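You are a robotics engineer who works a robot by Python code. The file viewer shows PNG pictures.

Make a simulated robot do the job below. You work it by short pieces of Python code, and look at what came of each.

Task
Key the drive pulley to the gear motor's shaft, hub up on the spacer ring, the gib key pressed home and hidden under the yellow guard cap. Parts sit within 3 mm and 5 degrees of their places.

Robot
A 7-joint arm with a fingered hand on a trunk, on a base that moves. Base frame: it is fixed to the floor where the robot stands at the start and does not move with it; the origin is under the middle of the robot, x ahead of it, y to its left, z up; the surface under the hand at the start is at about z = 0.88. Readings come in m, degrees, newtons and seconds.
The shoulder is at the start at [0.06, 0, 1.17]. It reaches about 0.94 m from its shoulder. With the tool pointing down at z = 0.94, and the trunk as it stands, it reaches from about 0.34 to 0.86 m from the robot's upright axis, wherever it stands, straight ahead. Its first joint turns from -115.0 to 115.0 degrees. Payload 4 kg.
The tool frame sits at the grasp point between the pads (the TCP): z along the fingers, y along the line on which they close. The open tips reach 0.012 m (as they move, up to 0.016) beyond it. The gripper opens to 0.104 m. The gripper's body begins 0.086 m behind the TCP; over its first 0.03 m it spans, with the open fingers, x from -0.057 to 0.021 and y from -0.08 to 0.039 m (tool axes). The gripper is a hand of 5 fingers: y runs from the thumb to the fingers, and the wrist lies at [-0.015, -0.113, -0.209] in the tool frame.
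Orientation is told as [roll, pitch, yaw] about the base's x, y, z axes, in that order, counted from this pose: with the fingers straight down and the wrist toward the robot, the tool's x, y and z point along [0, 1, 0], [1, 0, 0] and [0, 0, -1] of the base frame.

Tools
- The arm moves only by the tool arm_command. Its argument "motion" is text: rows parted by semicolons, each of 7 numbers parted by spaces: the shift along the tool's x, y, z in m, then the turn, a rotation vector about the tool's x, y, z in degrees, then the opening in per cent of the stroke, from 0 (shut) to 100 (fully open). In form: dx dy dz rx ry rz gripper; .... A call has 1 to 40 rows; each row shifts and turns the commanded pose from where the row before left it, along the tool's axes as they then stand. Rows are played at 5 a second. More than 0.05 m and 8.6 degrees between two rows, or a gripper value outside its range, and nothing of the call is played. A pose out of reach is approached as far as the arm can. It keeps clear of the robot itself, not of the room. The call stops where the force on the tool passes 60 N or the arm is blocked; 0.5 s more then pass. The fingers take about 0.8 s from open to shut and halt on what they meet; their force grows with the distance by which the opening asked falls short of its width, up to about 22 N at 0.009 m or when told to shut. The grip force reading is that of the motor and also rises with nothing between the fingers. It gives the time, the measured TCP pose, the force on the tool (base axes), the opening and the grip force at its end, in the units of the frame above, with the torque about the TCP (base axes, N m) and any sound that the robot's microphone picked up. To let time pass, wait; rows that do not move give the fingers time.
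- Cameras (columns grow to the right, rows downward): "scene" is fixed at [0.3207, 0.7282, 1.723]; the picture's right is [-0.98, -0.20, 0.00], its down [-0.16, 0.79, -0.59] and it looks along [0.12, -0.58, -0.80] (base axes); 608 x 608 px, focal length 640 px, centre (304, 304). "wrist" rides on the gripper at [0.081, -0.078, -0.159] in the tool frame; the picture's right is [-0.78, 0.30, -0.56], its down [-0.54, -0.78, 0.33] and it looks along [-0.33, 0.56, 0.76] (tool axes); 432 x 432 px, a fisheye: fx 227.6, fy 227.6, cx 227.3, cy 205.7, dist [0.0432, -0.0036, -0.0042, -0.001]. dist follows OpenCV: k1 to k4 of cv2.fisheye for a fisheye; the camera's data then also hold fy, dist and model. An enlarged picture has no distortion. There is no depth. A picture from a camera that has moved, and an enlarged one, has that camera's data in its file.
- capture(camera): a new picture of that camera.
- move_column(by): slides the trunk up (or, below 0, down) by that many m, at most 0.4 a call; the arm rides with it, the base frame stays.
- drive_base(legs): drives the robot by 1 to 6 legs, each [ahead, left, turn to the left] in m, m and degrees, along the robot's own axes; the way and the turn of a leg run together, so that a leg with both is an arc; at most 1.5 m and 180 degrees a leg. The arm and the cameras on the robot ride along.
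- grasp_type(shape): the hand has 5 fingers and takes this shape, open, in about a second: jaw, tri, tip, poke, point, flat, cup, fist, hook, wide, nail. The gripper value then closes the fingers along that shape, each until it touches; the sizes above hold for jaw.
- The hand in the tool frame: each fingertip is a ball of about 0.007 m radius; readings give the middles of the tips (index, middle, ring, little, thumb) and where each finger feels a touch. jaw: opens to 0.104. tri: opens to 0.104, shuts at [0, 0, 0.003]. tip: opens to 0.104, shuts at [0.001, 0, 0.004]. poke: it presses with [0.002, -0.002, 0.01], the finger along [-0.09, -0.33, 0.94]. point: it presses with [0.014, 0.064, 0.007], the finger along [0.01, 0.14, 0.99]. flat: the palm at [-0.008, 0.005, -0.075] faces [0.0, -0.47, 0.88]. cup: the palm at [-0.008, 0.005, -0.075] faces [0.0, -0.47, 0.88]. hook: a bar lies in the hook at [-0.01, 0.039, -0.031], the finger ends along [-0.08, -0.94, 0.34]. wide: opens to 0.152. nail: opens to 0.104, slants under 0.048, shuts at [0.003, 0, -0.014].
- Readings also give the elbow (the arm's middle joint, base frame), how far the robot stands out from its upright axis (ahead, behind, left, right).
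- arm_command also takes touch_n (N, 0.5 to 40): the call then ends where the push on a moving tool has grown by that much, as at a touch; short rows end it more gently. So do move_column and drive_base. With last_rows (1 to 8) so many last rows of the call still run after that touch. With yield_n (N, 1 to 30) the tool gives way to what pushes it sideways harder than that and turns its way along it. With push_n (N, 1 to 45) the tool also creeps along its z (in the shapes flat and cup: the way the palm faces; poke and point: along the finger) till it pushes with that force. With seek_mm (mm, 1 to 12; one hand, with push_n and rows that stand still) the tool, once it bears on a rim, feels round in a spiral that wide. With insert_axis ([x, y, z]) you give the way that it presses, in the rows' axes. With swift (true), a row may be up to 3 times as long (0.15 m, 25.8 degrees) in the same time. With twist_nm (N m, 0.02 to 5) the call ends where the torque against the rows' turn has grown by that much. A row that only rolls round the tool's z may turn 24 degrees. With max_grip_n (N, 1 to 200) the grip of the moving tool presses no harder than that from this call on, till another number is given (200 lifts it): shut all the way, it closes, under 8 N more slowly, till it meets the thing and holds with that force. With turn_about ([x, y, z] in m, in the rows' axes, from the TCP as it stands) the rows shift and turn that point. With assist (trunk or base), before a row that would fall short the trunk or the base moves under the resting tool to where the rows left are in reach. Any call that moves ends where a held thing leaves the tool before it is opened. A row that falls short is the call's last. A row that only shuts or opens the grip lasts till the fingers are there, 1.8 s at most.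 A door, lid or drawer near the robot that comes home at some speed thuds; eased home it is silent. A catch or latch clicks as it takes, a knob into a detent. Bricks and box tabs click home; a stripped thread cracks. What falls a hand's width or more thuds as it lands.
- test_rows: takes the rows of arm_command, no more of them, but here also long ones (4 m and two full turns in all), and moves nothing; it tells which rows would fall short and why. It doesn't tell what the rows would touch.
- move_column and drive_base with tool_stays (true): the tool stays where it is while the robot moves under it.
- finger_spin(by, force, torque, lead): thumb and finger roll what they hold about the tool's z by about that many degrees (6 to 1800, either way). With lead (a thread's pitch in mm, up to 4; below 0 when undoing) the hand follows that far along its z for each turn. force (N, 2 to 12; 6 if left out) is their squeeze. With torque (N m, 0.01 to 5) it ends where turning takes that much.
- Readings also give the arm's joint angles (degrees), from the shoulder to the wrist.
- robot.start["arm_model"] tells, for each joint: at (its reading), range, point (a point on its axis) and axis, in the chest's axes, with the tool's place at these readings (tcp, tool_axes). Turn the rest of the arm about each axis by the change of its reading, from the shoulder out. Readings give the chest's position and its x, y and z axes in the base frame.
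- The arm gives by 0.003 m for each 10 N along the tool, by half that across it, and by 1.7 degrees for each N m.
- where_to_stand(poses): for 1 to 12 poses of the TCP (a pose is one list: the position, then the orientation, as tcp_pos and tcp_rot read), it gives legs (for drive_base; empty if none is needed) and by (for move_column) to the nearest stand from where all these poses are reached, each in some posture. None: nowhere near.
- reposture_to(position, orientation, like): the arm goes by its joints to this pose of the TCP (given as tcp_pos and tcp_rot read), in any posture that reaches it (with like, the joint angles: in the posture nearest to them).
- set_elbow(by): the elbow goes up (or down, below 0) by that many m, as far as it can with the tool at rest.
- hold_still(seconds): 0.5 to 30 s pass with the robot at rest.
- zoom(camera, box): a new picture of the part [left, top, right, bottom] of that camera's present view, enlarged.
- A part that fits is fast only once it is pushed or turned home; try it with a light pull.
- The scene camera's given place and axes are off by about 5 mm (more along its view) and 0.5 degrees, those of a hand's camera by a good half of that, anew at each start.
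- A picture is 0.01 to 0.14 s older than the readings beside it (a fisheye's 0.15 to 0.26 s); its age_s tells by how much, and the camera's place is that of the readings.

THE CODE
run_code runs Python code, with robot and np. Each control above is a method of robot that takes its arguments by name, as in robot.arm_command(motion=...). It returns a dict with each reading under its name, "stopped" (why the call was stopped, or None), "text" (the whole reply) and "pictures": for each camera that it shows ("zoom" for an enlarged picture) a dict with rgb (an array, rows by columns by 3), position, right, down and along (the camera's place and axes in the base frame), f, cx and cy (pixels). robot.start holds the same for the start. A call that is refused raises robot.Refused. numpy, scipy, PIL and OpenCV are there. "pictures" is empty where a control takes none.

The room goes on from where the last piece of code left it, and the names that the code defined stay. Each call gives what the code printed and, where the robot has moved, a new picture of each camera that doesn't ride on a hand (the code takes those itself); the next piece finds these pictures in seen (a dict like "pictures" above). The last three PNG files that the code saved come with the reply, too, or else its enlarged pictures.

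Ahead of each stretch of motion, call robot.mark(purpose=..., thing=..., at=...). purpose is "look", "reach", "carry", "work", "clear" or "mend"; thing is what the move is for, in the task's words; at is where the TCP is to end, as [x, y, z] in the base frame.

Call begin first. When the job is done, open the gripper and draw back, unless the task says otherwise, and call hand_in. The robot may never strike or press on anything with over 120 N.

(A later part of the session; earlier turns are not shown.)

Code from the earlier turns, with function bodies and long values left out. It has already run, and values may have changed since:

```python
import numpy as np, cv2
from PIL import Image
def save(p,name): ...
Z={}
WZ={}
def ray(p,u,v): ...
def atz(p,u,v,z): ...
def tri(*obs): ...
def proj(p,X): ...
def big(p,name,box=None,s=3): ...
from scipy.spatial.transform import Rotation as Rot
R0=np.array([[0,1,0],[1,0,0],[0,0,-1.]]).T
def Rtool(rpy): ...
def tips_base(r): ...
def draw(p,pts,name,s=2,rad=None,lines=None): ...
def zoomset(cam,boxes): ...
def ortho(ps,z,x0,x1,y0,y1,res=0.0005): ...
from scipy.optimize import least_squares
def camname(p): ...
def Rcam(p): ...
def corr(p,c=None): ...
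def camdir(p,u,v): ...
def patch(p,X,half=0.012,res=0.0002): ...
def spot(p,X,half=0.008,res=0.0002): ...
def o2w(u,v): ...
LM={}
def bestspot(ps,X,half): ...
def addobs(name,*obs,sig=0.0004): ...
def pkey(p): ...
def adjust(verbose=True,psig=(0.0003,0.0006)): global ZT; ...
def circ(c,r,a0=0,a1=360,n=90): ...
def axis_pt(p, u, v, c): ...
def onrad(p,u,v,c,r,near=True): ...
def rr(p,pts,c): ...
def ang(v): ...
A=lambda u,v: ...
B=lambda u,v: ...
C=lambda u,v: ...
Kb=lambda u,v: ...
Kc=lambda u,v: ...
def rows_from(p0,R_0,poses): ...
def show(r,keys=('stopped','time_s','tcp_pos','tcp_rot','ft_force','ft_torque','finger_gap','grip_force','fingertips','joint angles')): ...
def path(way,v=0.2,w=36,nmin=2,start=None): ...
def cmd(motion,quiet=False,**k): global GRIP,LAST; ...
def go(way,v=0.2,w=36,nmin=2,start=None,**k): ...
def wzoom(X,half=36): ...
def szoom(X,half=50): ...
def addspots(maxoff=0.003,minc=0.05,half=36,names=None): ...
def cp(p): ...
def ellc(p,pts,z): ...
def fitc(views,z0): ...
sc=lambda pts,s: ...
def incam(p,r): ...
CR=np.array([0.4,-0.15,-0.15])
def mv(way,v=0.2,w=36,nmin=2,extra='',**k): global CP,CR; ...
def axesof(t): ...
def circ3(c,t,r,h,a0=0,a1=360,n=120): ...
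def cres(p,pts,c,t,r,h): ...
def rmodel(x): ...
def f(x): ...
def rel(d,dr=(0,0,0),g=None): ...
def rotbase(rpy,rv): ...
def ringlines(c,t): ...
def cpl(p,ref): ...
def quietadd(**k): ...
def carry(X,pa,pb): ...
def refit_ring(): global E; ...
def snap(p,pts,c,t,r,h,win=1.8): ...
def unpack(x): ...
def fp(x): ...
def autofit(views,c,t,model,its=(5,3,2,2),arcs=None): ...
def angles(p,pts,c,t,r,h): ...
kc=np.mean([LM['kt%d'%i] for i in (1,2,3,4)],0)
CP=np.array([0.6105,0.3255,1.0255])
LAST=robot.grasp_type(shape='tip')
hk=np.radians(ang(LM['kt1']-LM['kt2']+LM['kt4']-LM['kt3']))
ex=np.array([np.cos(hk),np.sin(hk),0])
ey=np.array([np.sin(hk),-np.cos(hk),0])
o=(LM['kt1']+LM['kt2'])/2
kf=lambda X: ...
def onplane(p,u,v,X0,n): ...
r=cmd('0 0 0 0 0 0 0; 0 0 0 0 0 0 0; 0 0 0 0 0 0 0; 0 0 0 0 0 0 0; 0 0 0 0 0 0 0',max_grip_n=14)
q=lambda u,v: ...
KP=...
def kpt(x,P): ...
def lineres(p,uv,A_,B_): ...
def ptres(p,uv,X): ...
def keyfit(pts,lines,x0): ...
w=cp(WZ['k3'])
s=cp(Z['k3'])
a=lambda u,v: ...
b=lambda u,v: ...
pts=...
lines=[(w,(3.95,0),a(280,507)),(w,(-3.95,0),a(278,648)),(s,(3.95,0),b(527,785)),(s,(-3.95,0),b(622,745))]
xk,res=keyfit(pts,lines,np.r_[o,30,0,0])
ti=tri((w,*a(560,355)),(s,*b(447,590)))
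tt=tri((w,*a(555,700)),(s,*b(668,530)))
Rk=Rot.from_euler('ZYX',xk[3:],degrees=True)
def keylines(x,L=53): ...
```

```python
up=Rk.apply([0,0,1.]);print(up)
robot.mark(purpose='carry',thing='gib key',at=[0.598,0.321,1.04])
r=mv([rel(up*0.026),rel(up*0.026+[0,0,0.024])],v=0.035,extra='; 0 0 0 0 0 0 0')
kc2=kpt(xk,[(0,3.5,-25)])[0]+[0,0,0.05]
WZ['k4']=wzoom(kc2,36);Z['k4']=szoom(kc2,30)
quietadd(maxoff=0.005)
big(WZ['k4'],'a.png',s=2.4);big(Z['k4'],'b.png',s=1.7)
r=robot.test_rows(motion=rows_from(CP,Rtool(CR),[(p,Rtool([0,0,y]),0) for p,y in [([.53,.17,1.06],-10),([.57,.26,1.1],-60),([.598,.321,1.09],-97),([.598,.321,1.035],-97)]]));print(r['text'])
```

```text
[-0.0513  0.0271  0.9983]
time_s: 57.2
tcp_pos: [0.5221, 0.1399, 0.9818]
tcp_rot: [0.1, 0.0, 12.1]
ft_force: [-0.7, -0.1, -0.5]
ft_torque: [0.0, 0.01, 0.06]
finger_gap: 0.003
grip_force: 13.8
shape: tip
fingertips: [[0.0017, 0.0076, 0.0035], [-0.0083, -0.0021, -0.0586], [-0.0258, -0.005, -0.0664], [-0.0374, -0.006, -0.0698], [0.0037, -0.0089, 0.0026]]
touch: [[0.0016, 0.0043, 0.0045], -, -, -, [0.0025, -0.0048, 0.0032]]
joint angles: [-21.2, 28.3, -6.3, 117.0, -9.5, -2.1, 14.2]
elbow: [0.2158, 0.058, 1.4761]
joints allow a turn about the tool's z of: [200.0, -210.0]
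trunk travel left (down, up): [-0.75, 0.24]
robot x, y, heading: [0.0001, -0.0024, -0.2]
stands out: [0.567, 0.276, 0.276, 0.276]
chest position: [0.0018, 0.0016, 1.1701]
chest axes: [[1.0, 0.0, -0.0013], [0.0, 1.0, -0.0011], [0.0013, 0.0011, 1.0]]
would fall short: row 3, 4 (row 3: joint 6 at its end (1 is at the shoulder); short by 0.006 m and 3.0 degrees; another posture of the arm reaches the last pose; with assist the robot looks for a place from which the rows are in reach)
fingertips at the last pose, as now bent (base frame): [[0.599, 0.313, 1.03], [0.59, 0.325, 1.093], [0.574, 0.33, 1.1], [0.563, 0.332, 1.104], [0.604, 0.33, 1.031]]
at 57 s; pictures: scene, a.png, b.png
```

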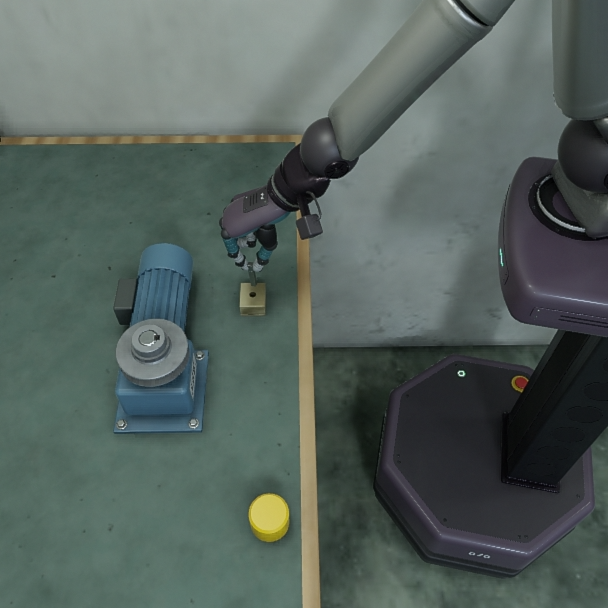

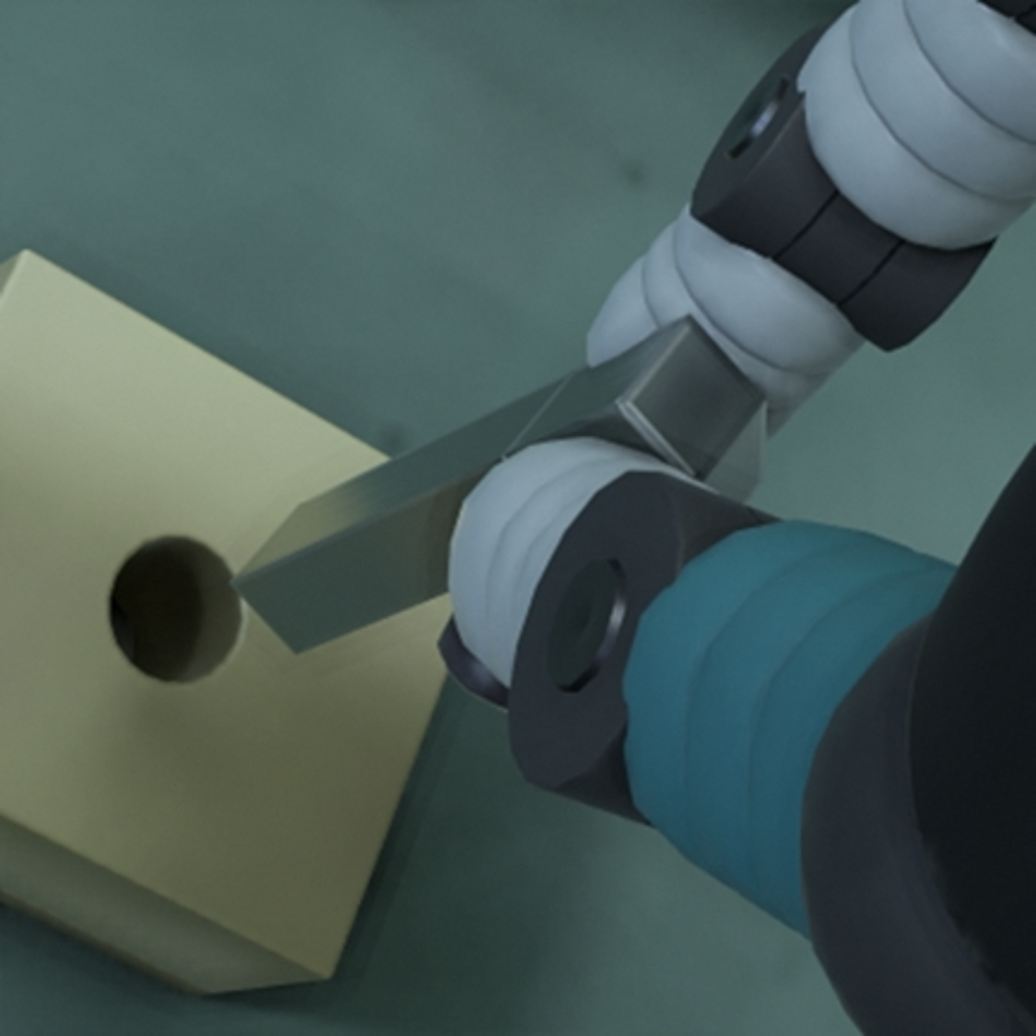

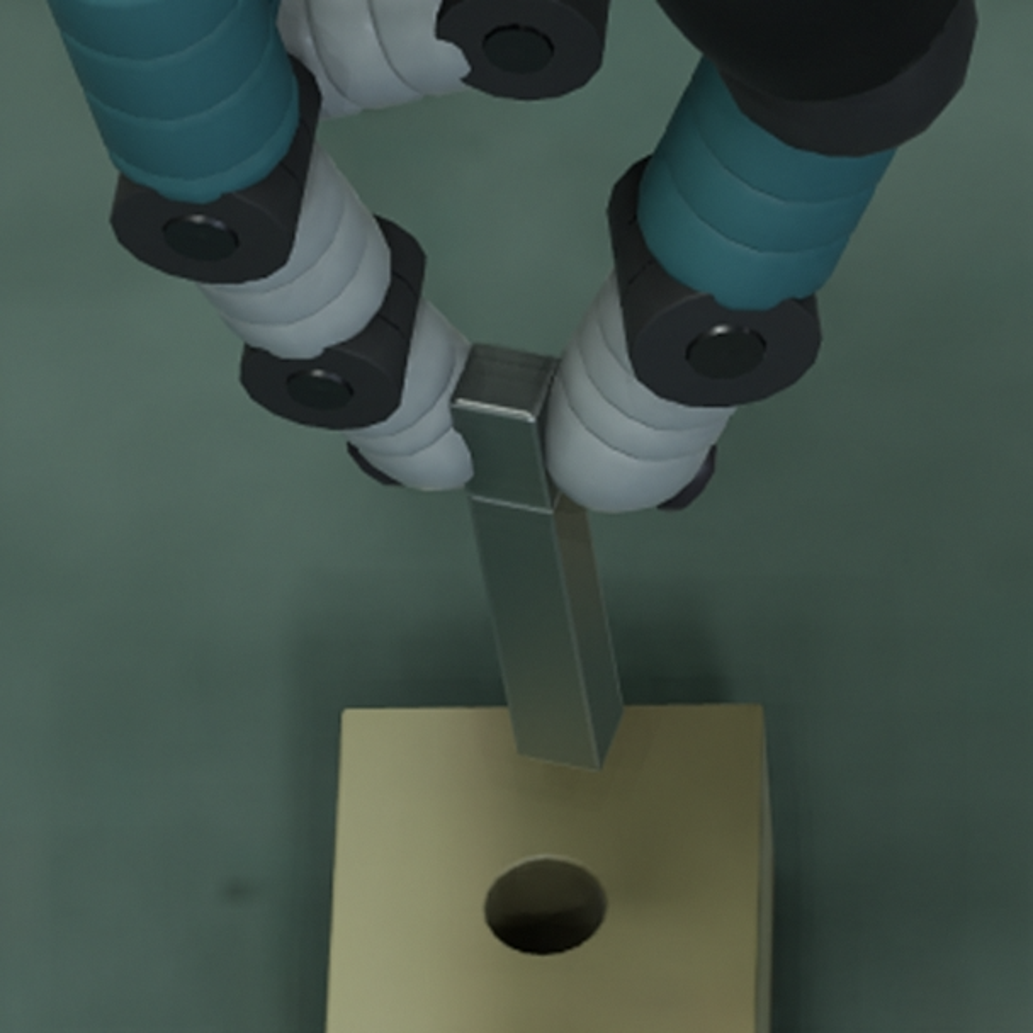

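```python
q=lambda u,v:(WZ['k4'],u/2.4,v/2.4)
addobs('kh0',q(25,249),sig=.0002);addobs('kh2',q(331,978),sig=.0002)
e,al,names=adjust(psig=(0.001,0.002),verbose=False);sh=LM['shaft']
w=cp(WZ['k4']);s=cp(Z['k4'])
for nm,u,v in [('b1',(300,503),(518,754)),('b2',(232,582),(600,771)),('b3',(297,654),(623,712)),('t1',(690,314),(451,401)),('t2',(617,403),(535,419))]: print(nm,tri((w,*a(*u)),(s,*b(*v))))
KL=52
def setL(L):
    KP.update(b1=(3.95,0,-L),b2=(-3.95,0,-L),b3=(-3.95,6.9,-L),b4=(3.95,6.9,-L))
pts4=[(w,'t1',a(690,314)),(w,'t2',a(617,403)),(w,'t4',a(766,399)),(w,'b1',a(300,503)),(w,'b2',a(232,582)),(w,'b3',a(297,654)),(s,'t1',b(451,401)),(s,'t2',b(535,419)),(s,'l1',b(471,496)),(s,'l2',b(553,512)),(s,'t4',b(472,342)),(s,'b1',b(518,754)),(s,'b2',b(600,771)),(s,'b3',b(623,712))]
for L in (46,47,48,49,50,52):
    setL(L);xk4,res=keyfit(pts4,[],np.r_[xk[:3]+[0,0,.05],0,0,0]);print(L,xk4,np.sqrt((res**2).mean()))
r=robot.hold_still(seconds=1.5);LAST=r;print(r['fingertips'],r['grip_force'])
WZ['k5']=wzoom(kc2,36);Z['k5']=szoom(kc2,30)
big(WZ['k5'],'a.png',s=2.4);big(Z['k5'],'b.png',s=1.7)
```

```text
b1 (array([0.5217, 0.1455, 0.9359]), [0.24, 0.24])
b2 (array([0.5138, 0.1463, 0.9364]), [0.22, 0.22])
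b3 (array([0.5132, 0.1394, 0.9364]), [0.02, 0.02])
t1 (array([0.5241, 0.1466, 0.9866]), [0.03, 0.03])
t2 (array([0.5162, 0.1475, 0.9871]), [0.05, 0.05])
46 [ 0.5208  0.1461  0.9855 -4.468   5.1975  1.1549] 0.36908641842223244
47 [ 0.5206  0.1462  0.9857 -4.5024  4.6087  0.6118] 0.28782933102717323
48 [ 0.5205  0.1464  0.9859 -4.6614  4.0325  0.0469] 0.2138922144127592
49 [ 0.5204  0.1466  0.9861 -4.8845  3.4752 -0.5422] 0.15227157717893514
50 [ 0.5203  0.1468  0.9864 -5.1009  2.9375 -1.1368] 0.11789768193194211
52 [ 0.5199  0.1473  0.9871 -5.1228  1.9297 -2.2101] 0.17464512933790308
[[0.0015, 0.0058, 0.0039], [-0.0083, -0.0021, -0.0586], [-0.0258, -0.005, -0.0664], [-0.0374, -0.006, -0.0698], [-0.0001, -0.0108, 0.0025]] 13.9
at 59 s; pictures: scene, a.png, b.png
```

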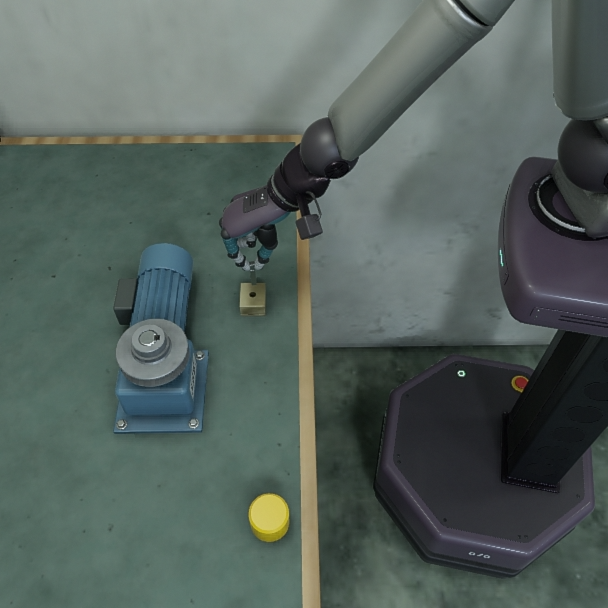

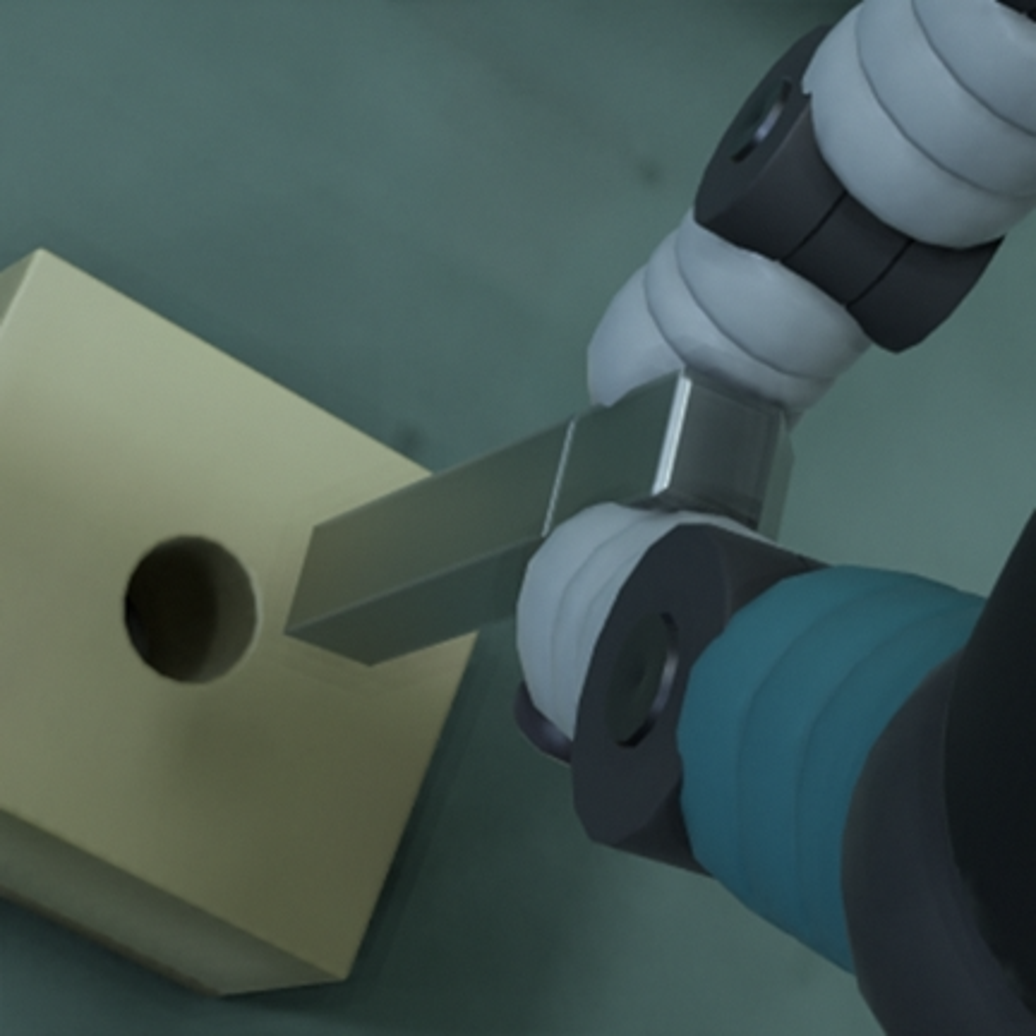

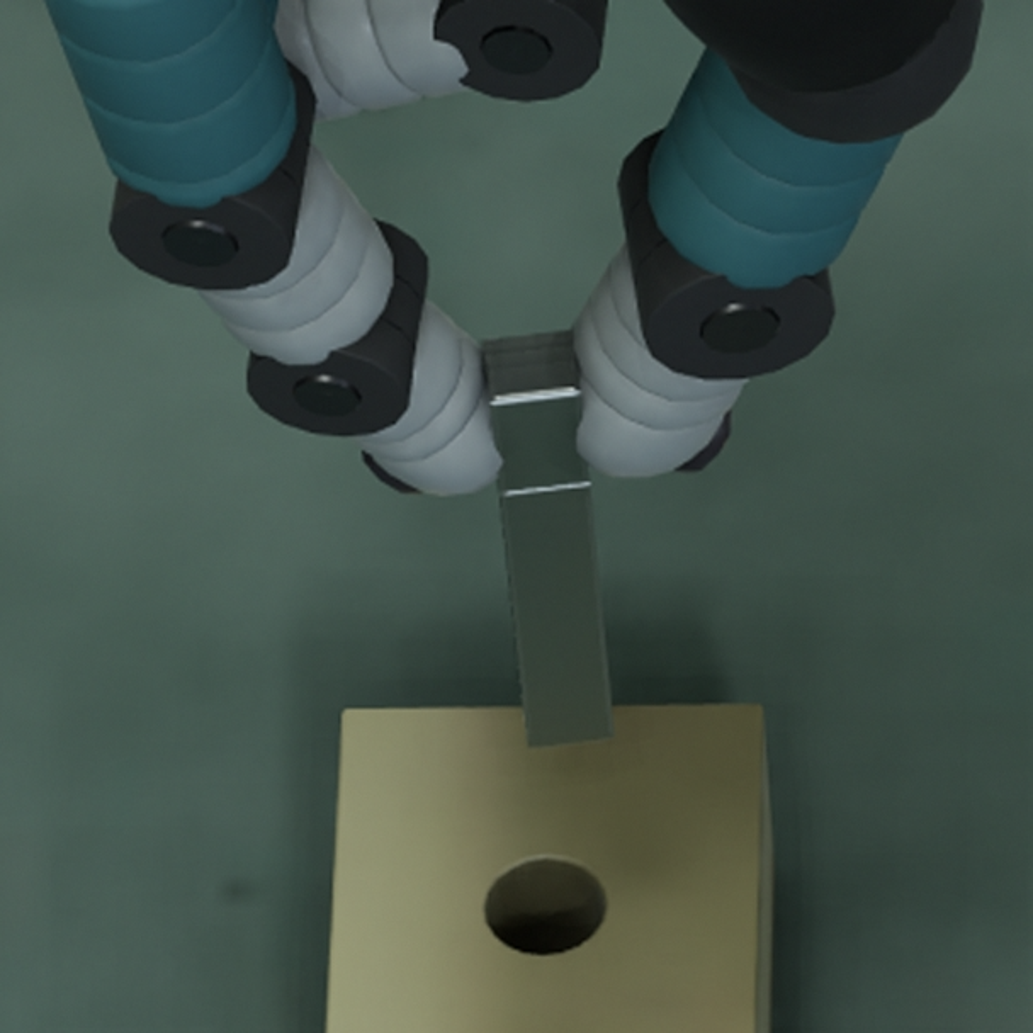

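```python
def tipinfo(r):
    t=np.array(r['fingertips']);d=t[0]-t[4];return r['time_s'],t[0],t[4],round(float(np.degrees(np.arctan2(d[0],d[1]))),1),r['grip_force']
ims=[]
for i in range(4):
    r=robot.hold_still(seconds=0.5);LAST=r;print(tipinfo(r))
    ims.append(np.asarray(szoom(kc2,30)['rgb'])[150:500,150:450])
Image.fromarray(np.hstack(ims).astype(np.uint8)).save('a.png')
```

```text
(59.2, array([0.0005, 0.0074, 0.0038]), array([-0.0003, -0.0102,  0.0034]), 2.6, 13.9)
(59.7, array([0.0005, 0.0074, 0.0038]), array([ 0.0002, -0.0099,  0.0025]), 1.0, 13.9)
(60.2, array([0.0005, 0.0074, 0.0038]), array([ 0.0002, -0.0099,  0.0025]), 1.0, 13.9)
(60.7, array([0.0005, 0.0074, 0.0038]), array([ 0.0002, -0.0099,  0.0025]), 1.0, 14.0)
at 61 s; pictures: scene, a.png
```

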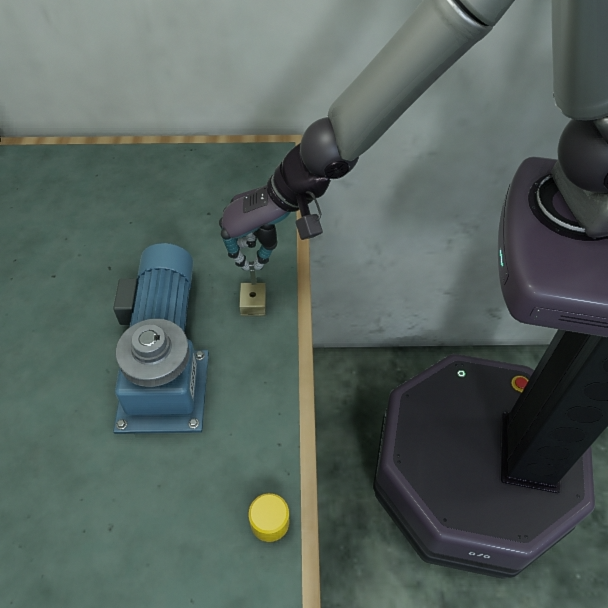

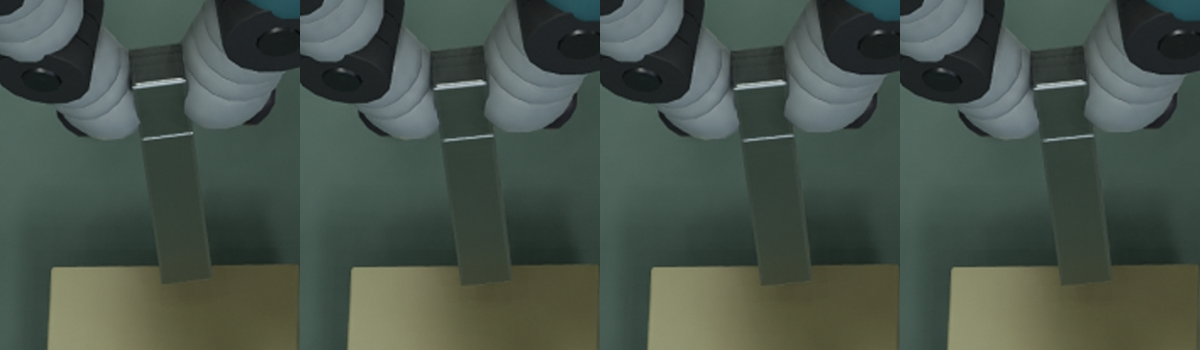

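```python
WZ['k6']=wzoom(kc2,36);Z['k6']=szoom(kc2,30)
print(pkey(WZ['k6']),pkey(WZ['k4']),WZ['k6']['cx'],WZ['k4']['cx'])
quietadd(maxoff=0.005)
big(WZ['k6'],'a.png',s=2.4);big(Z['k6'],'b.png',s=1.7)
```

```text
(np.float64(0.4274), np.float64(0.2023), np.float64(1.1408), np.float64(0.6144), np.float64(-0.2101), np.float64(-0.7605)) (np.float64(0.4273), np.float64(0.2023), np.float64(1.1408), np.float64(0.6142), np.float64(-0.2101), np.float64(-0.7606)) 325.7 319.7
at 61 s; pictures: a.png, b.png
```

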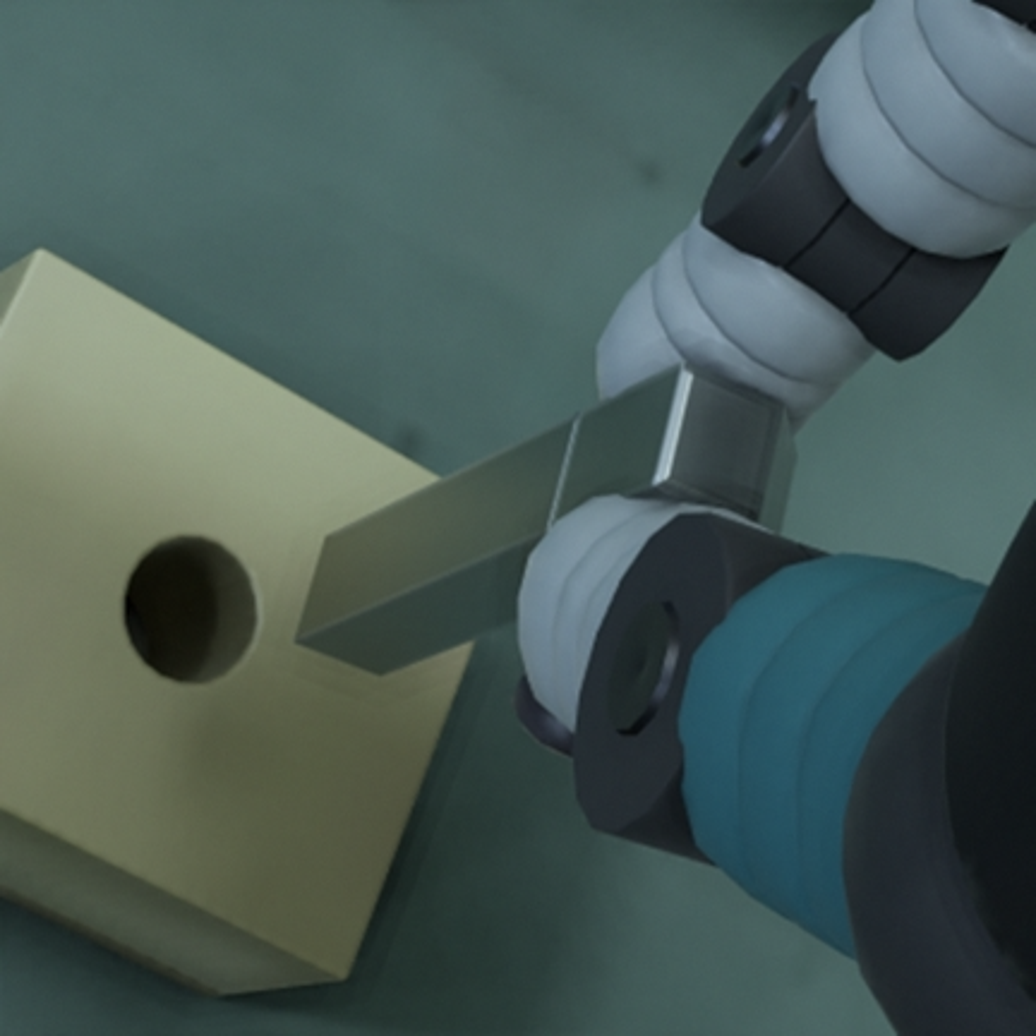

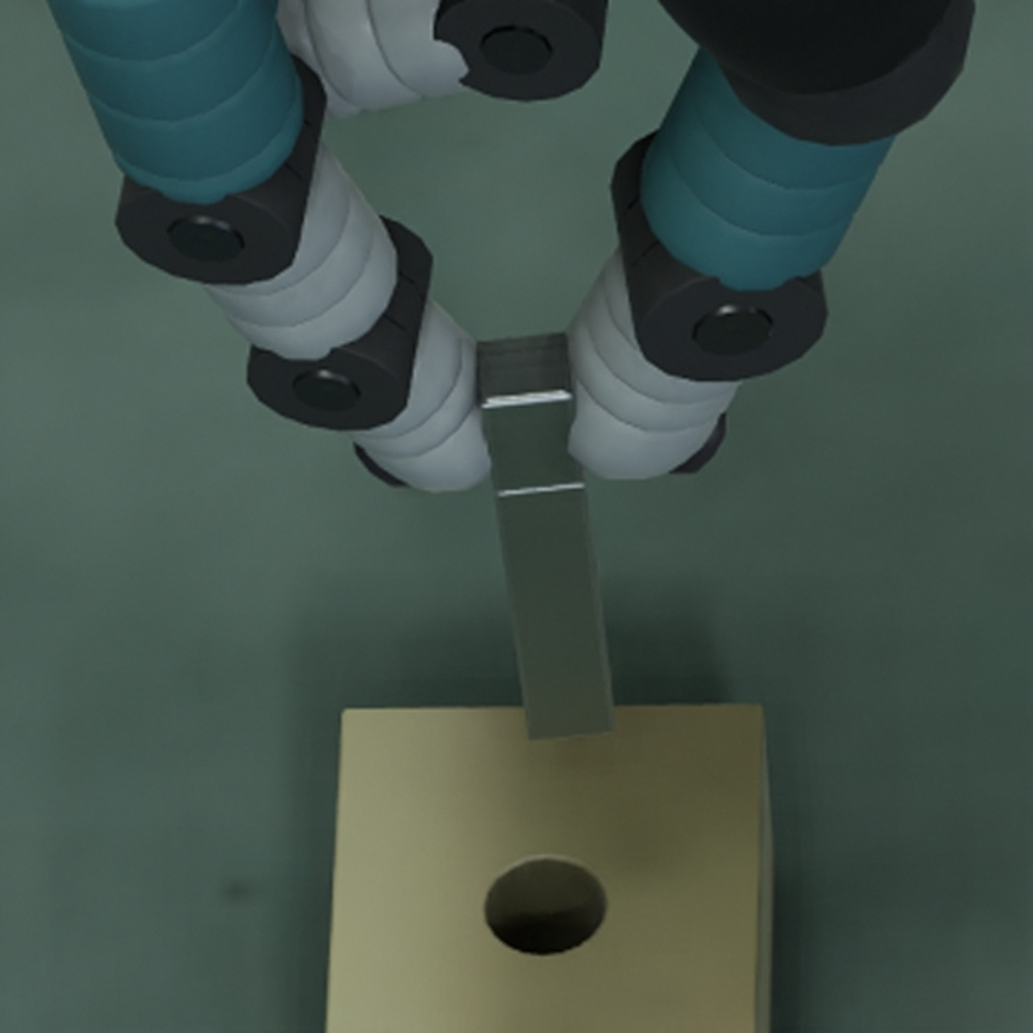

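```python
q=lambda u,v:(WZ['k6'],u/2.4,v/2.4)
addobs('kh0',q(40,248),sig=.0002);addobs('kh2',q(346,978),sig=.0002)
e,al,names=adjust(psig=(0.001,0.002),verbose=False);sh=LM['shaft']
w=cp(WZ['k6']);s=cp(Z['k6'])
pts6=[(w,'t1',a(681,365)),(w,'t2',a(654,486)),(w,'t4',a(783,402)),(w,'l1',a(579,414)),(w,'b1',a(326,536)),(w,'b2',a(296,641)),(w,'b3',a(382,675)),(s,'t1',b(482,409)),(s,'t2',b(571,400)),(s,'l1',b(498,495)),(s,'l2',b(584,487)),(s,'b1',b(529,740)),(s,'b2',b(614,731))]
for L in (49,50,50.5,51,52):
    setL(L);xk6,res=keyfit(pts6,[],np.r_[xk[:3]+[0,0,.05],15,0,0]);print(L,xk6,np.sqrt((res**2).mean()))
KL=50.5;setL(KL);xk6,res=keyfit(pts6,[],xk6)
Rk6=Rot.from_euler('ZYX',xk6[3:],degrees=True).as_matrix();tipb=kpt(xk6,[(0,3.45,-KL)])[0]
Rh=Rtool(CR);KR=Rh.T@Rk6;KT=Rh.T@(tipb-CP);print('tip in tool',KT)
# slot
s8=cp(Z['p8']);hz=1.0255
sl=[atz(s8,*b(*uv),hz) for uv in [(581,524),(592,433),(694,427),(683,519)]];slot=np.mean(sl,0);print(sl,slot,ang(sl[0]-sl[1]+sl[3]-sl[2])+90,ang(slot-sh))
def handfor(tip,yawk):
    Rkd=Rot.from_euler('z',yawk,degrees=True).as_matrix();Rh=Rkd@KR.T
    return np.array(tip)-Rh@KT,Rot.from_matrix(Rh@R0.T).as_euler('xyz',degrees=True)
hp,hr=handfor(slot+[0,0,0.012],-76.2);print(hp,hr)
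way=[(CP+[0.002,0.01,0.04],CR+[0,0,-6],0),([0.555,0.225,1.095],hr*0.55,0),(hp+[-0.004,-0.012,0.014],hr+[0,0,4],0),(hp,hr,0)]
m=path(way,v=0.14,w=32,start=(CP,CR));print(robot.test_rows(motion=m+'; 0 0 0.03 0 0 0 0; 0 0 0.025 0 0 0 0')['text'],m.count(';'))
```

```text
49 [ 0.5181  0.144   0.9845 18.8052  1.6844 -1.8947] 0.12255749175215931
50 [ 0.5179  0.1442  0.9848 18.78    1.4071 -2.4991] 0.07965031364082538
50.5 [ 0.5178  0.1443  0.985  18.7833  1.2758 -2.8041] 0.07511389344706018
51 [ 0.5178  0.1444  0.9851 18.8117  1.1469 -3.1027] 0.0854375295106648
52 [ 0.5176  0.1446  0.9854 18.9202  0.8904 -3.6582] 0.13269717258828073
tip in tool [-0.0005 -0.003   0.0488]
[array([0.6008, 0.3258, 1.0255]), array([0.6028, 0.3178, 1.0255]), array([0.5954, 0.3157, 1.0255]), array([0.5934, 0.3238, 1.0255])] [0.5981 0.3208 1.0255] 193.5 -165.2
[0.5963 0.3183 1.0863] [  3.1273  -0.9598 -82.5391]
every row is in reach
fingertips at the last pose, as now bent (base frame): [[0.602, 0.311, 1.027], [0.587, 0.32, 1.089], [0.571, 0.321, 1.095], [0.559, 0.32, 1.098], [0.599, 0.328, 1.027]] 17
at 61 s; pictures: scene
```

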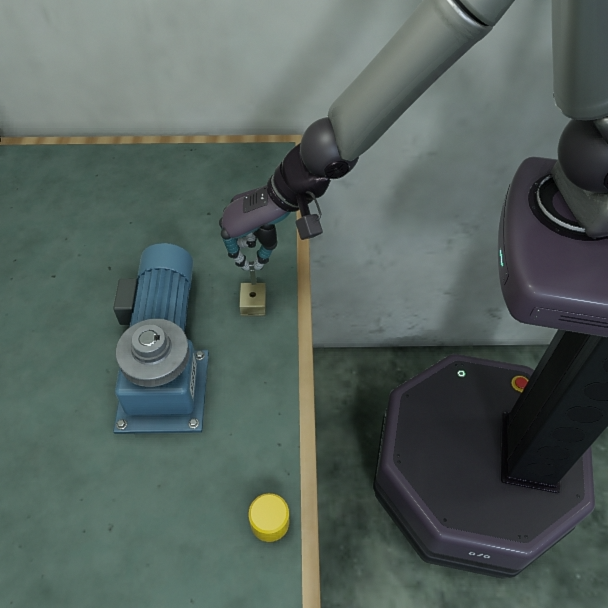

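```python
r=mv(way,v=0.14,w=32,extra='; 0 0 0 0 0 0 0; 0 0 0 0 0 0 0');print(tipinfo(r))
WZ['k7']=wzoom(slot+[0,0,0.028],45);Z['k7']=szoom(slot+[0,0,0.02],35)
print(quietadd(maxoff=0.005))
big(WZ['k7'],'a.png',s=2.4);big(Z['k7'],'b.png',s=1.7);big(robot.capture(camera='wrist')['pictures']['wrist'],'c.png',s=2)
```

```text
time_s: 65.3
tcp_pos: [0.5977, 0.3192, 1.0839]
tcp_rot: [3.1, -0.9, -82.7]
ft_force: [0.0, -0.9, -0.1]
mean force: [-0.14, 0.26, -0.3]
ft_torque: [0.0, -0.06, 0.0]
finger_gap: 0.0022
grip_force: 14.3
shape: tip
fingertips: [[0.0005, 0.0074, 0.0038], [-0.0083, -0.0021, -0.0586], [-0.0258, -0.005, -0.0664], [-0.0374, -0.006, -0.0698], [0.0011, -0.0102, 0.0034]]
touch: [[0.0019, 0.0036, 0.0047], -, -, -, [0.0008, -0.0053, 0.003]]
joint angles: [-56.1, 68.7, -56.1, 36.1, 13.8, 98.7, 108.0]
elbow: [0.243, 0.2691, 1.2964]
joints allow a turn about the tool's z of: [10.0, -230.0]
trunk travel left (down, up): [-0.75, 0.24]
robot x, y, heading: [0.0001, -0.0024, -0.2]
stands out: [0.622, 0.276, 0.496, 0.276]
chest position: [0.002, 0.0043, 1.1709]
chest axes: [[1.0, 0.0, -0.0016], [0.0, 1.0, -0.0023], [0.0016, 0.0023, 1.0]]
(65.3, array([0.0005, 0.0074, 0.0038]), array([ 0.0011, -0.0102,  0.0034]), -2.0, 14.3)
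9
at 65 s; pictures: scene, a.png, b.png, c.png
```

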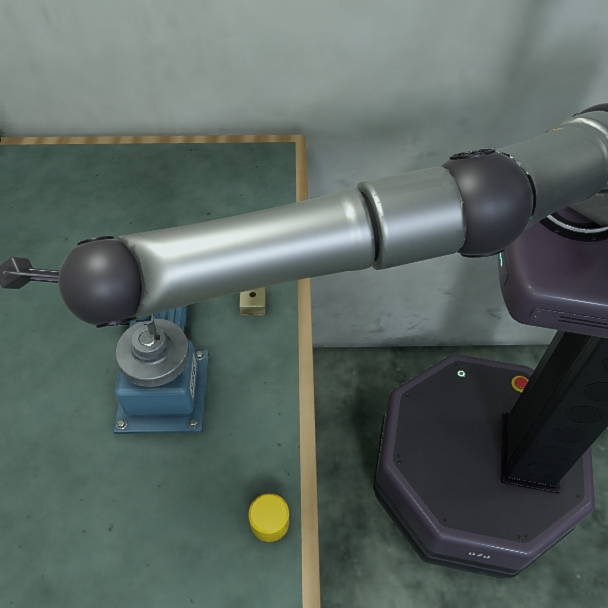

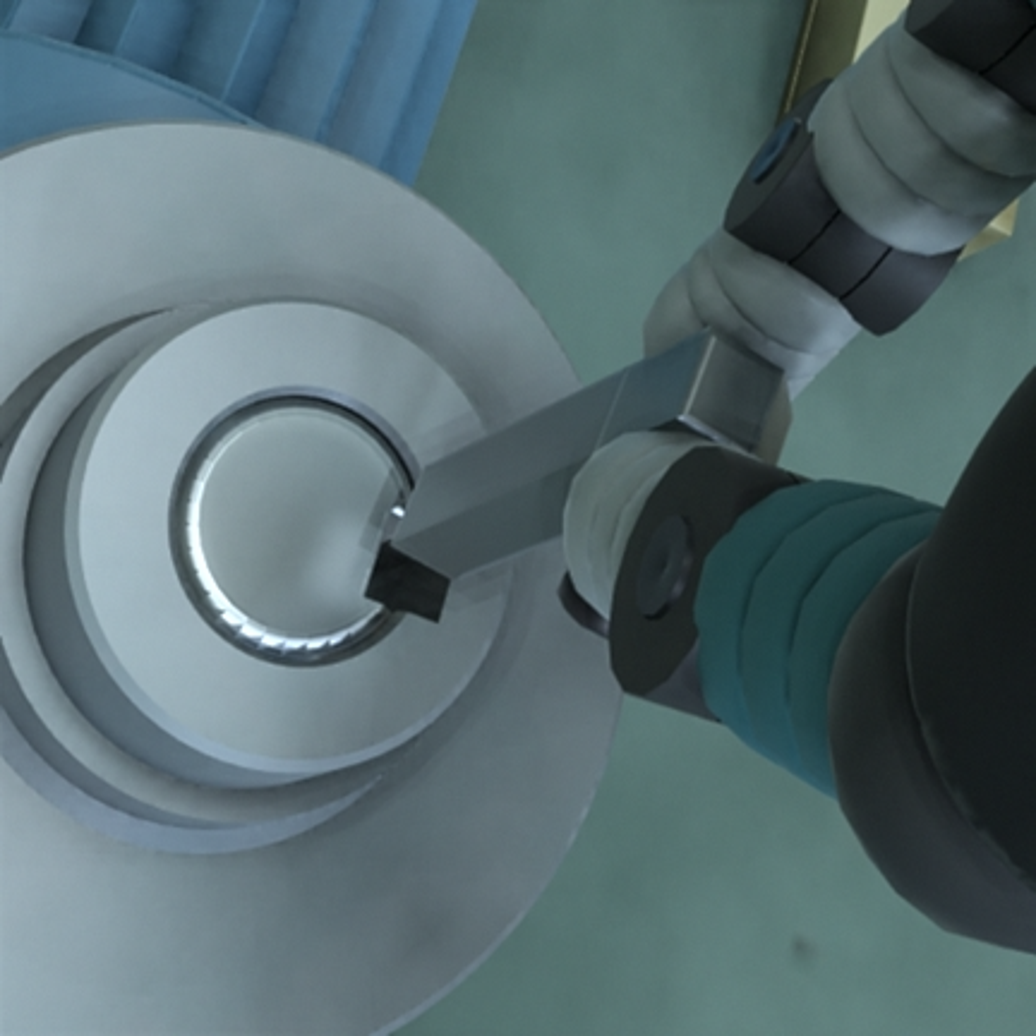

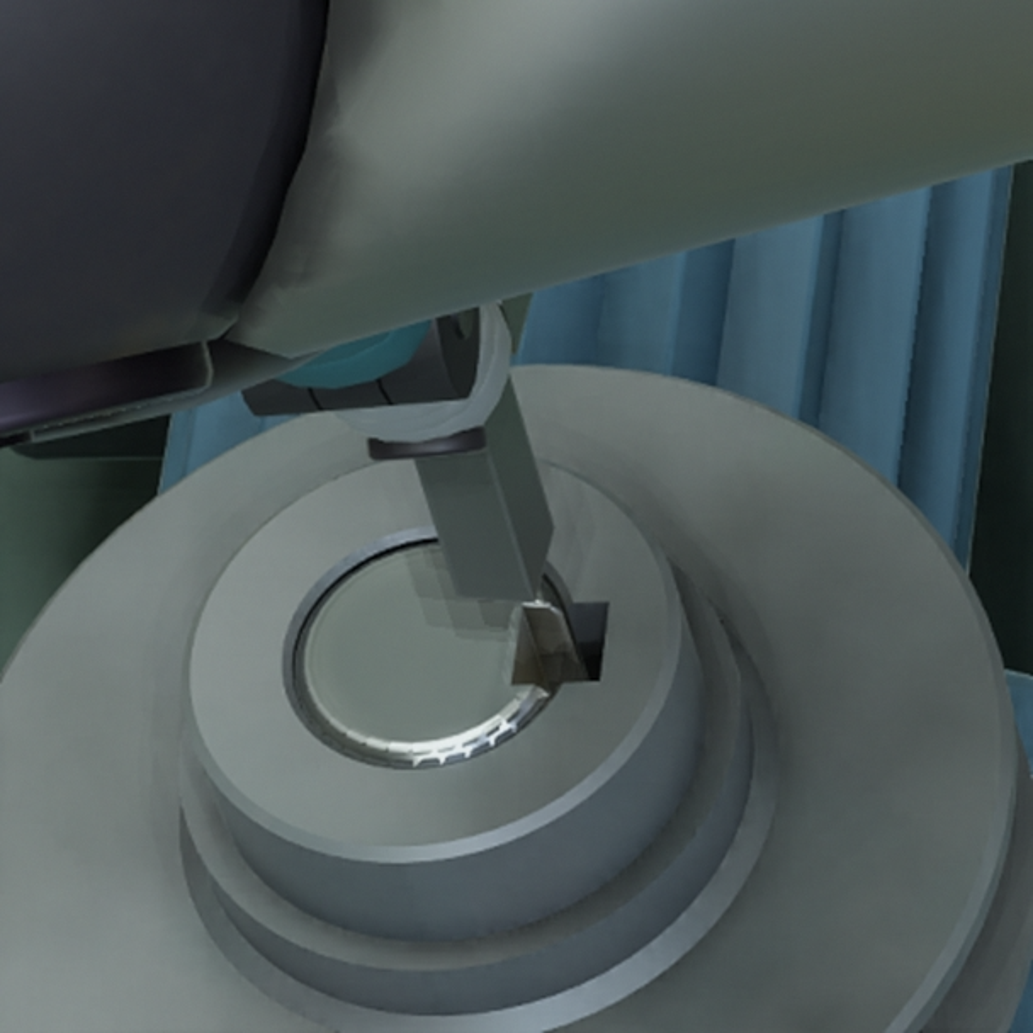

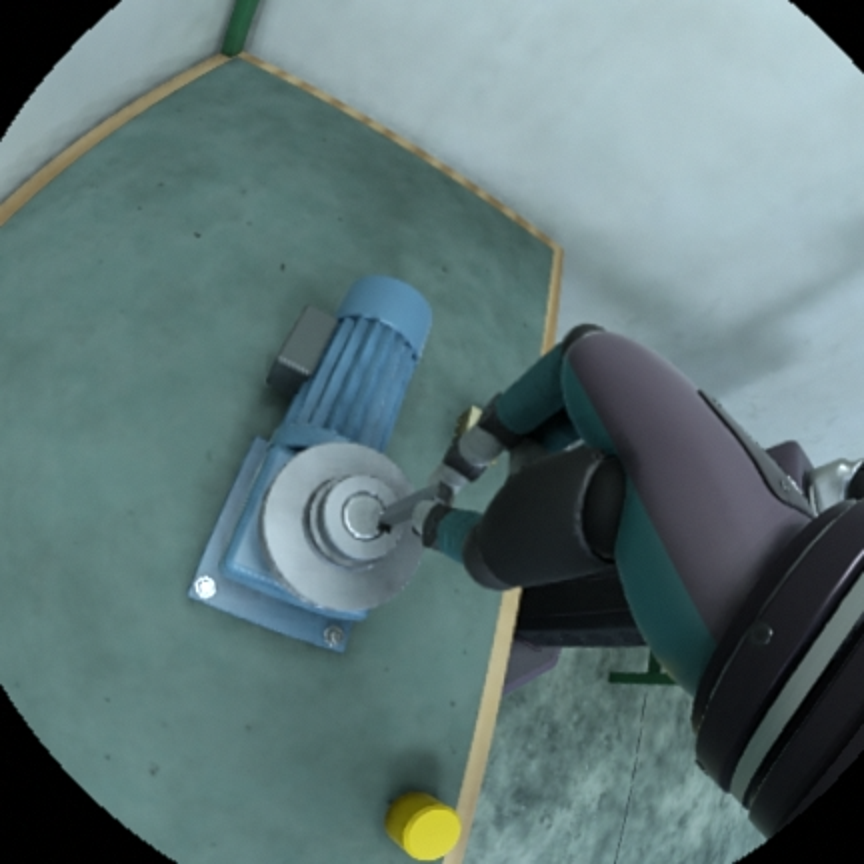

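```python
WZ['k8']=wzoom(slot+[0,0,0.006],18);Z['k8']=szoom(slot+[0,0,0.008],15);WZ['cap8']=wzoom([0.415,0.479,0.905],28)
big(WZ['k8'],'a.png',s=2.4);big(Z['k8'],'b.png',s=1.7);big(WZ['cap8'],'c.png',s=2)
```

```text
at 65 s; pictures: a.png, b.png, c.png
```

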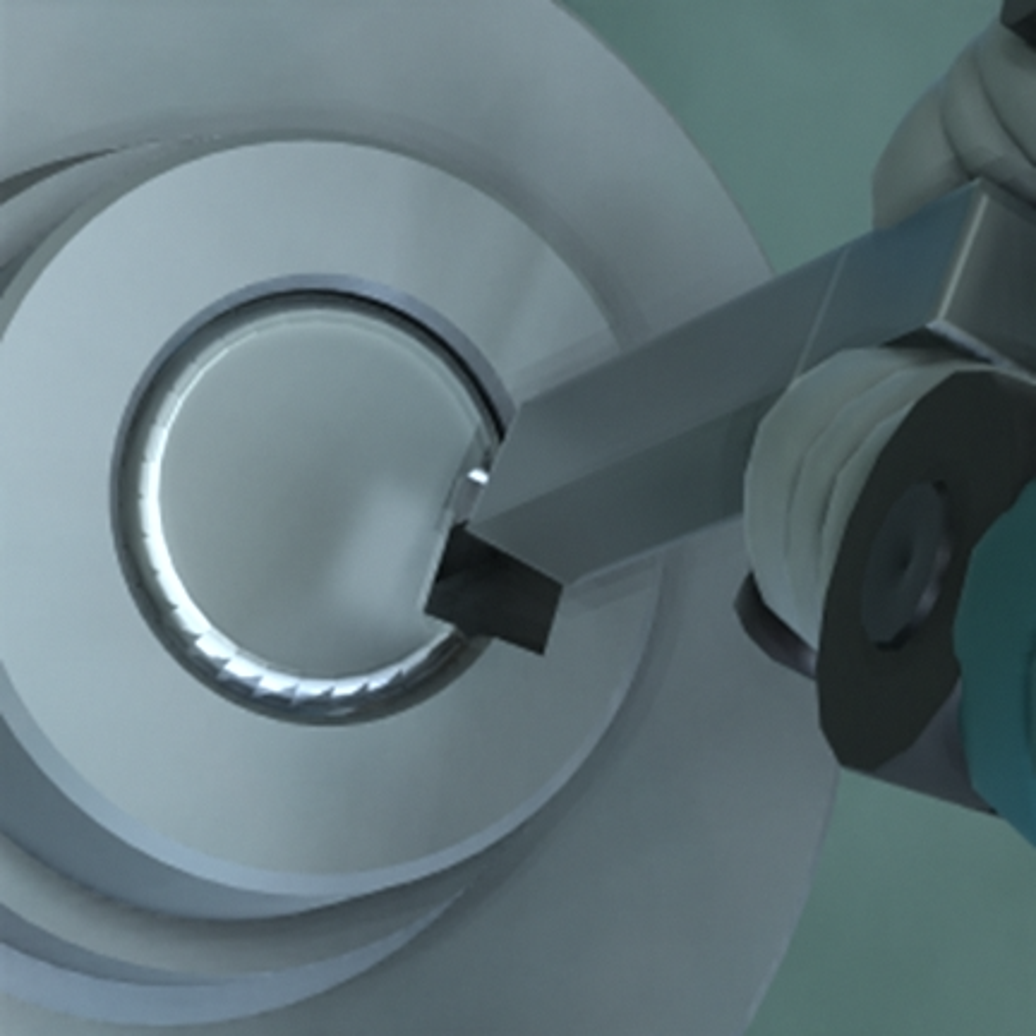

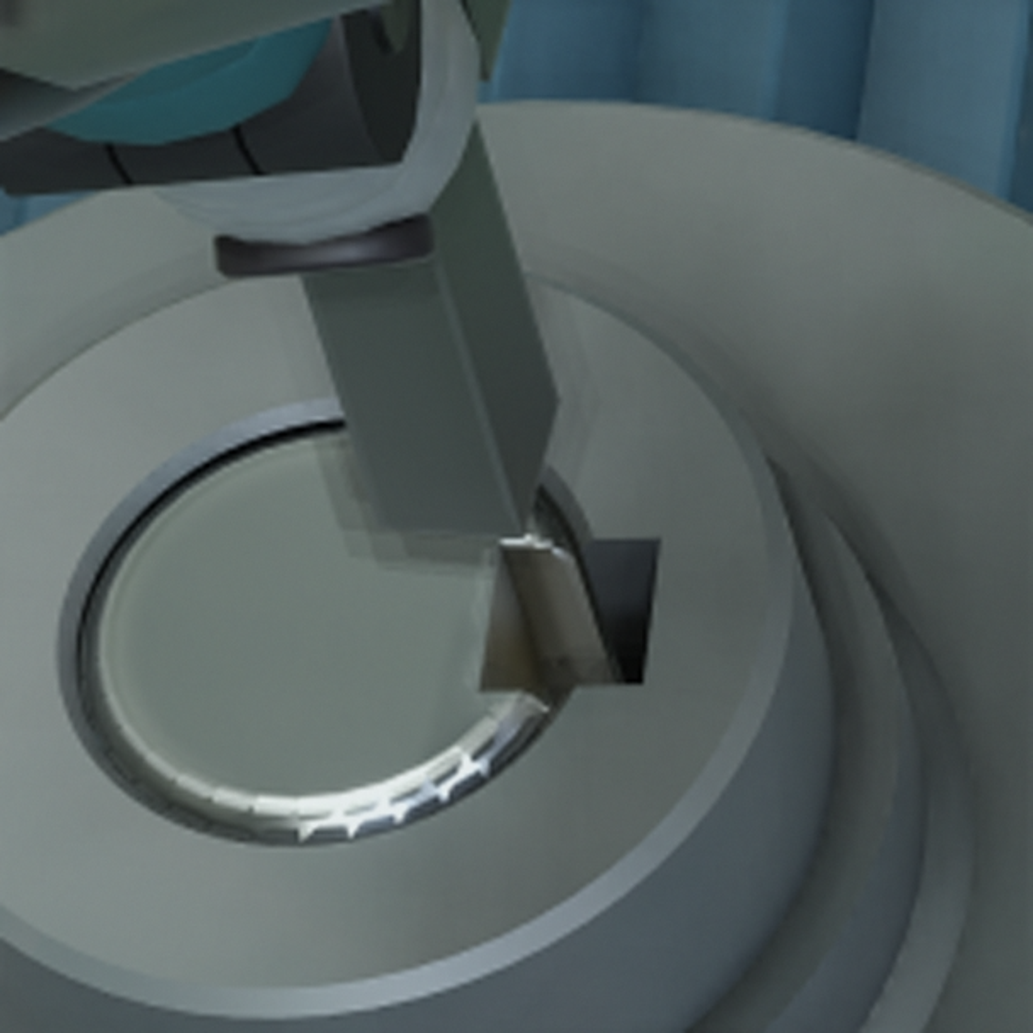

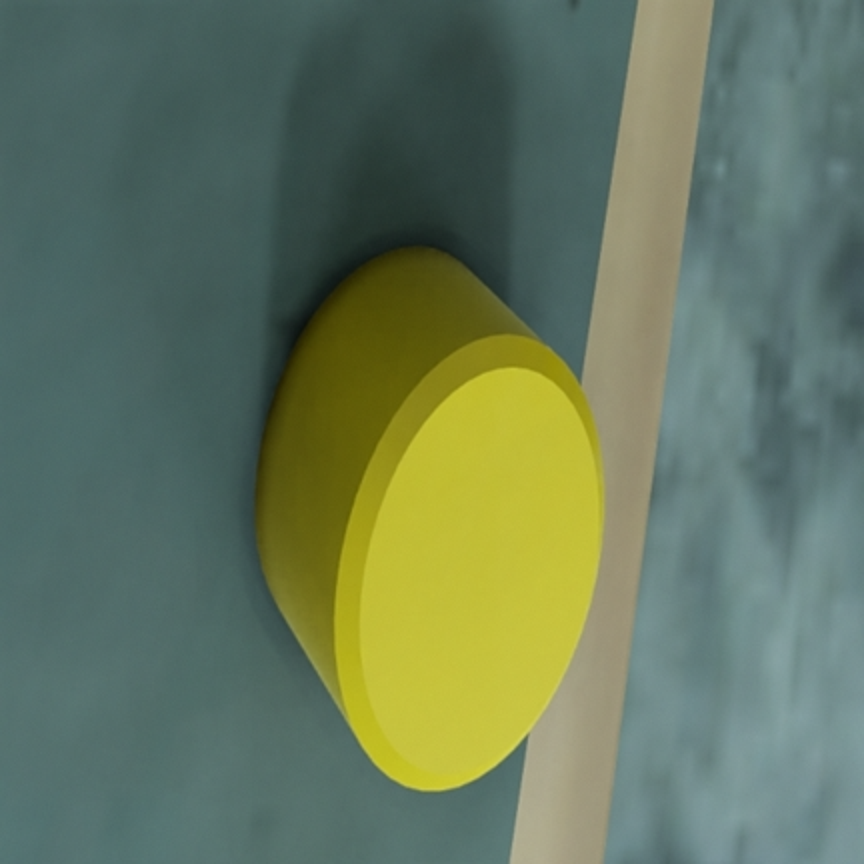

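```python
addobs('kw1',(WZ['k8'],*a(423,610)),(Z['k8'],*b(479,692)),sig=.0002)
addobs('nh1',(WZ['k8'],*a(543,655)),(Z['k8'],*b(643,684)),(Z['p8'],*b(683,519)),sig=.0002)
e,al,names=adjust(psig=(0.001,0.002));sh=LM['shaft']
w=cp(WZ['k8']);s=cp(Z['k8']);w7=cp(WZ['k7'])
print(tri((w,*a(423,610)),(s,*b(479,692))),tri((w,*a(543,655)),(s,*b(643,684))))
hz=(LM['kw1'][2]+LM['nh1'][2])/2
sl=[atz(s,*b(*uv),hz) for uv in [(479,692),(499,548),(661,539),(643,684)]];slot=np.mean(sl,0);print(slot,ang(sl[0]-sl[1]+sl[3]-sl[2])+90,ang(sl[3]-sl[0]+sl[2]-sl[1]),np.linalg.norm(sl[0]-sl[1]),np.linalg.norm(sl[0]-sl[3]))
pts8=[(w,'t1',a(978,180)),(w,'t2',a(928,326)),(w7,'t4',a(785,371)),(w,'l1',a(846,248)),(w,'b1',a(519,406)),(w,'b2',a(467,528)),(w,'b3',a(563,586)),(s,'b2',b(381,533)),(s,'b3',b(521,538)),(s,'b4',b(559,400))]
ln=[(s,(-3.95,0),b(301,278)),(s,(-3.95,6.9),b(434,265)),(s,(3.95,6.9),b(477,122))]
xk8,res=keyfit(pts8,ln,np.r_[slot+[0.0035,0.001,.06],-78,0,0]);print(xk8,res.round(2))
tipb=kpt(xk8,[(0,3.45,-KL)])[0];print('tip',tipb,'off',(tipb-slot)*1000)
print(tri((w,*a(467,528)),(s,*b(381,533))),tri((w,*a(563,586)),(s,*b(521,538))))
draw(w,None,'a.png',s=2.4,lines=keylines(xk8,KL)+[np.array(sl+sl[:1])]);draw(s,None,'b.png',s=1.7,lines=keylines(xk8,KL)+[np.array(sl+sl[:1])])
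```

```text
scene [-0.3048  1.4734 -8.5607] [-0.2394  0.2862  0.0011]
wrist [-0.1565  0.5513  7.1717] [-0.0401  0.2187 -0.4962]
sd [1.2806 1.0547 1.7023 0.897  1.2086 1.4784 0.5283 0.5264 0.9902 1.1029 1.0118 1.4051 1.1566]
table 0.8801092830885002 rms 0.12827106763794913 max 0.7907630117428228 fix [1.4578 1.0334 1.108  0.9012 0.9201 1.2067 2.3456 0.5155 2.8863 0.8824 2.2736 0.9779]
(array([0.6008, 0.3261, 1.0258]), [0.04, 0.04]) (array([0.5932, 0.3242, 1.026 ]), [0.01, 0.01])
[0.5979 0.3211 1.0259] 193.0 -164.7 0.00828618401676192 0.007824368066225619
[  0.6036   0.3206   1.0879 -83.1672   0.608    1.0618] [-0.07 -0.01  0.03  0.03  0.09 -0.06  0.04  0.03 -0.03  0.08 -0.09  0.02  0.03 -0.14  0.05  0.    0.07 -0.03 -0.27 -0.17  0.14  0.19 -0.05  0.11
 -0.01  0.16 -0.1   0.04  0.24 -0.13  0.01 -0.26  0.03]
tip [0.601  0.3208 1.0373] off [ 3.1134 -0.3275 11.3961]
(array([0.6039, 0.325 , 1.037 ]), [0.05, 0.05]) (array([0.5973, 0.3242, 1.0371]), [0.23, 0.23])
at 65 s; pictures: a.png, b.png
```

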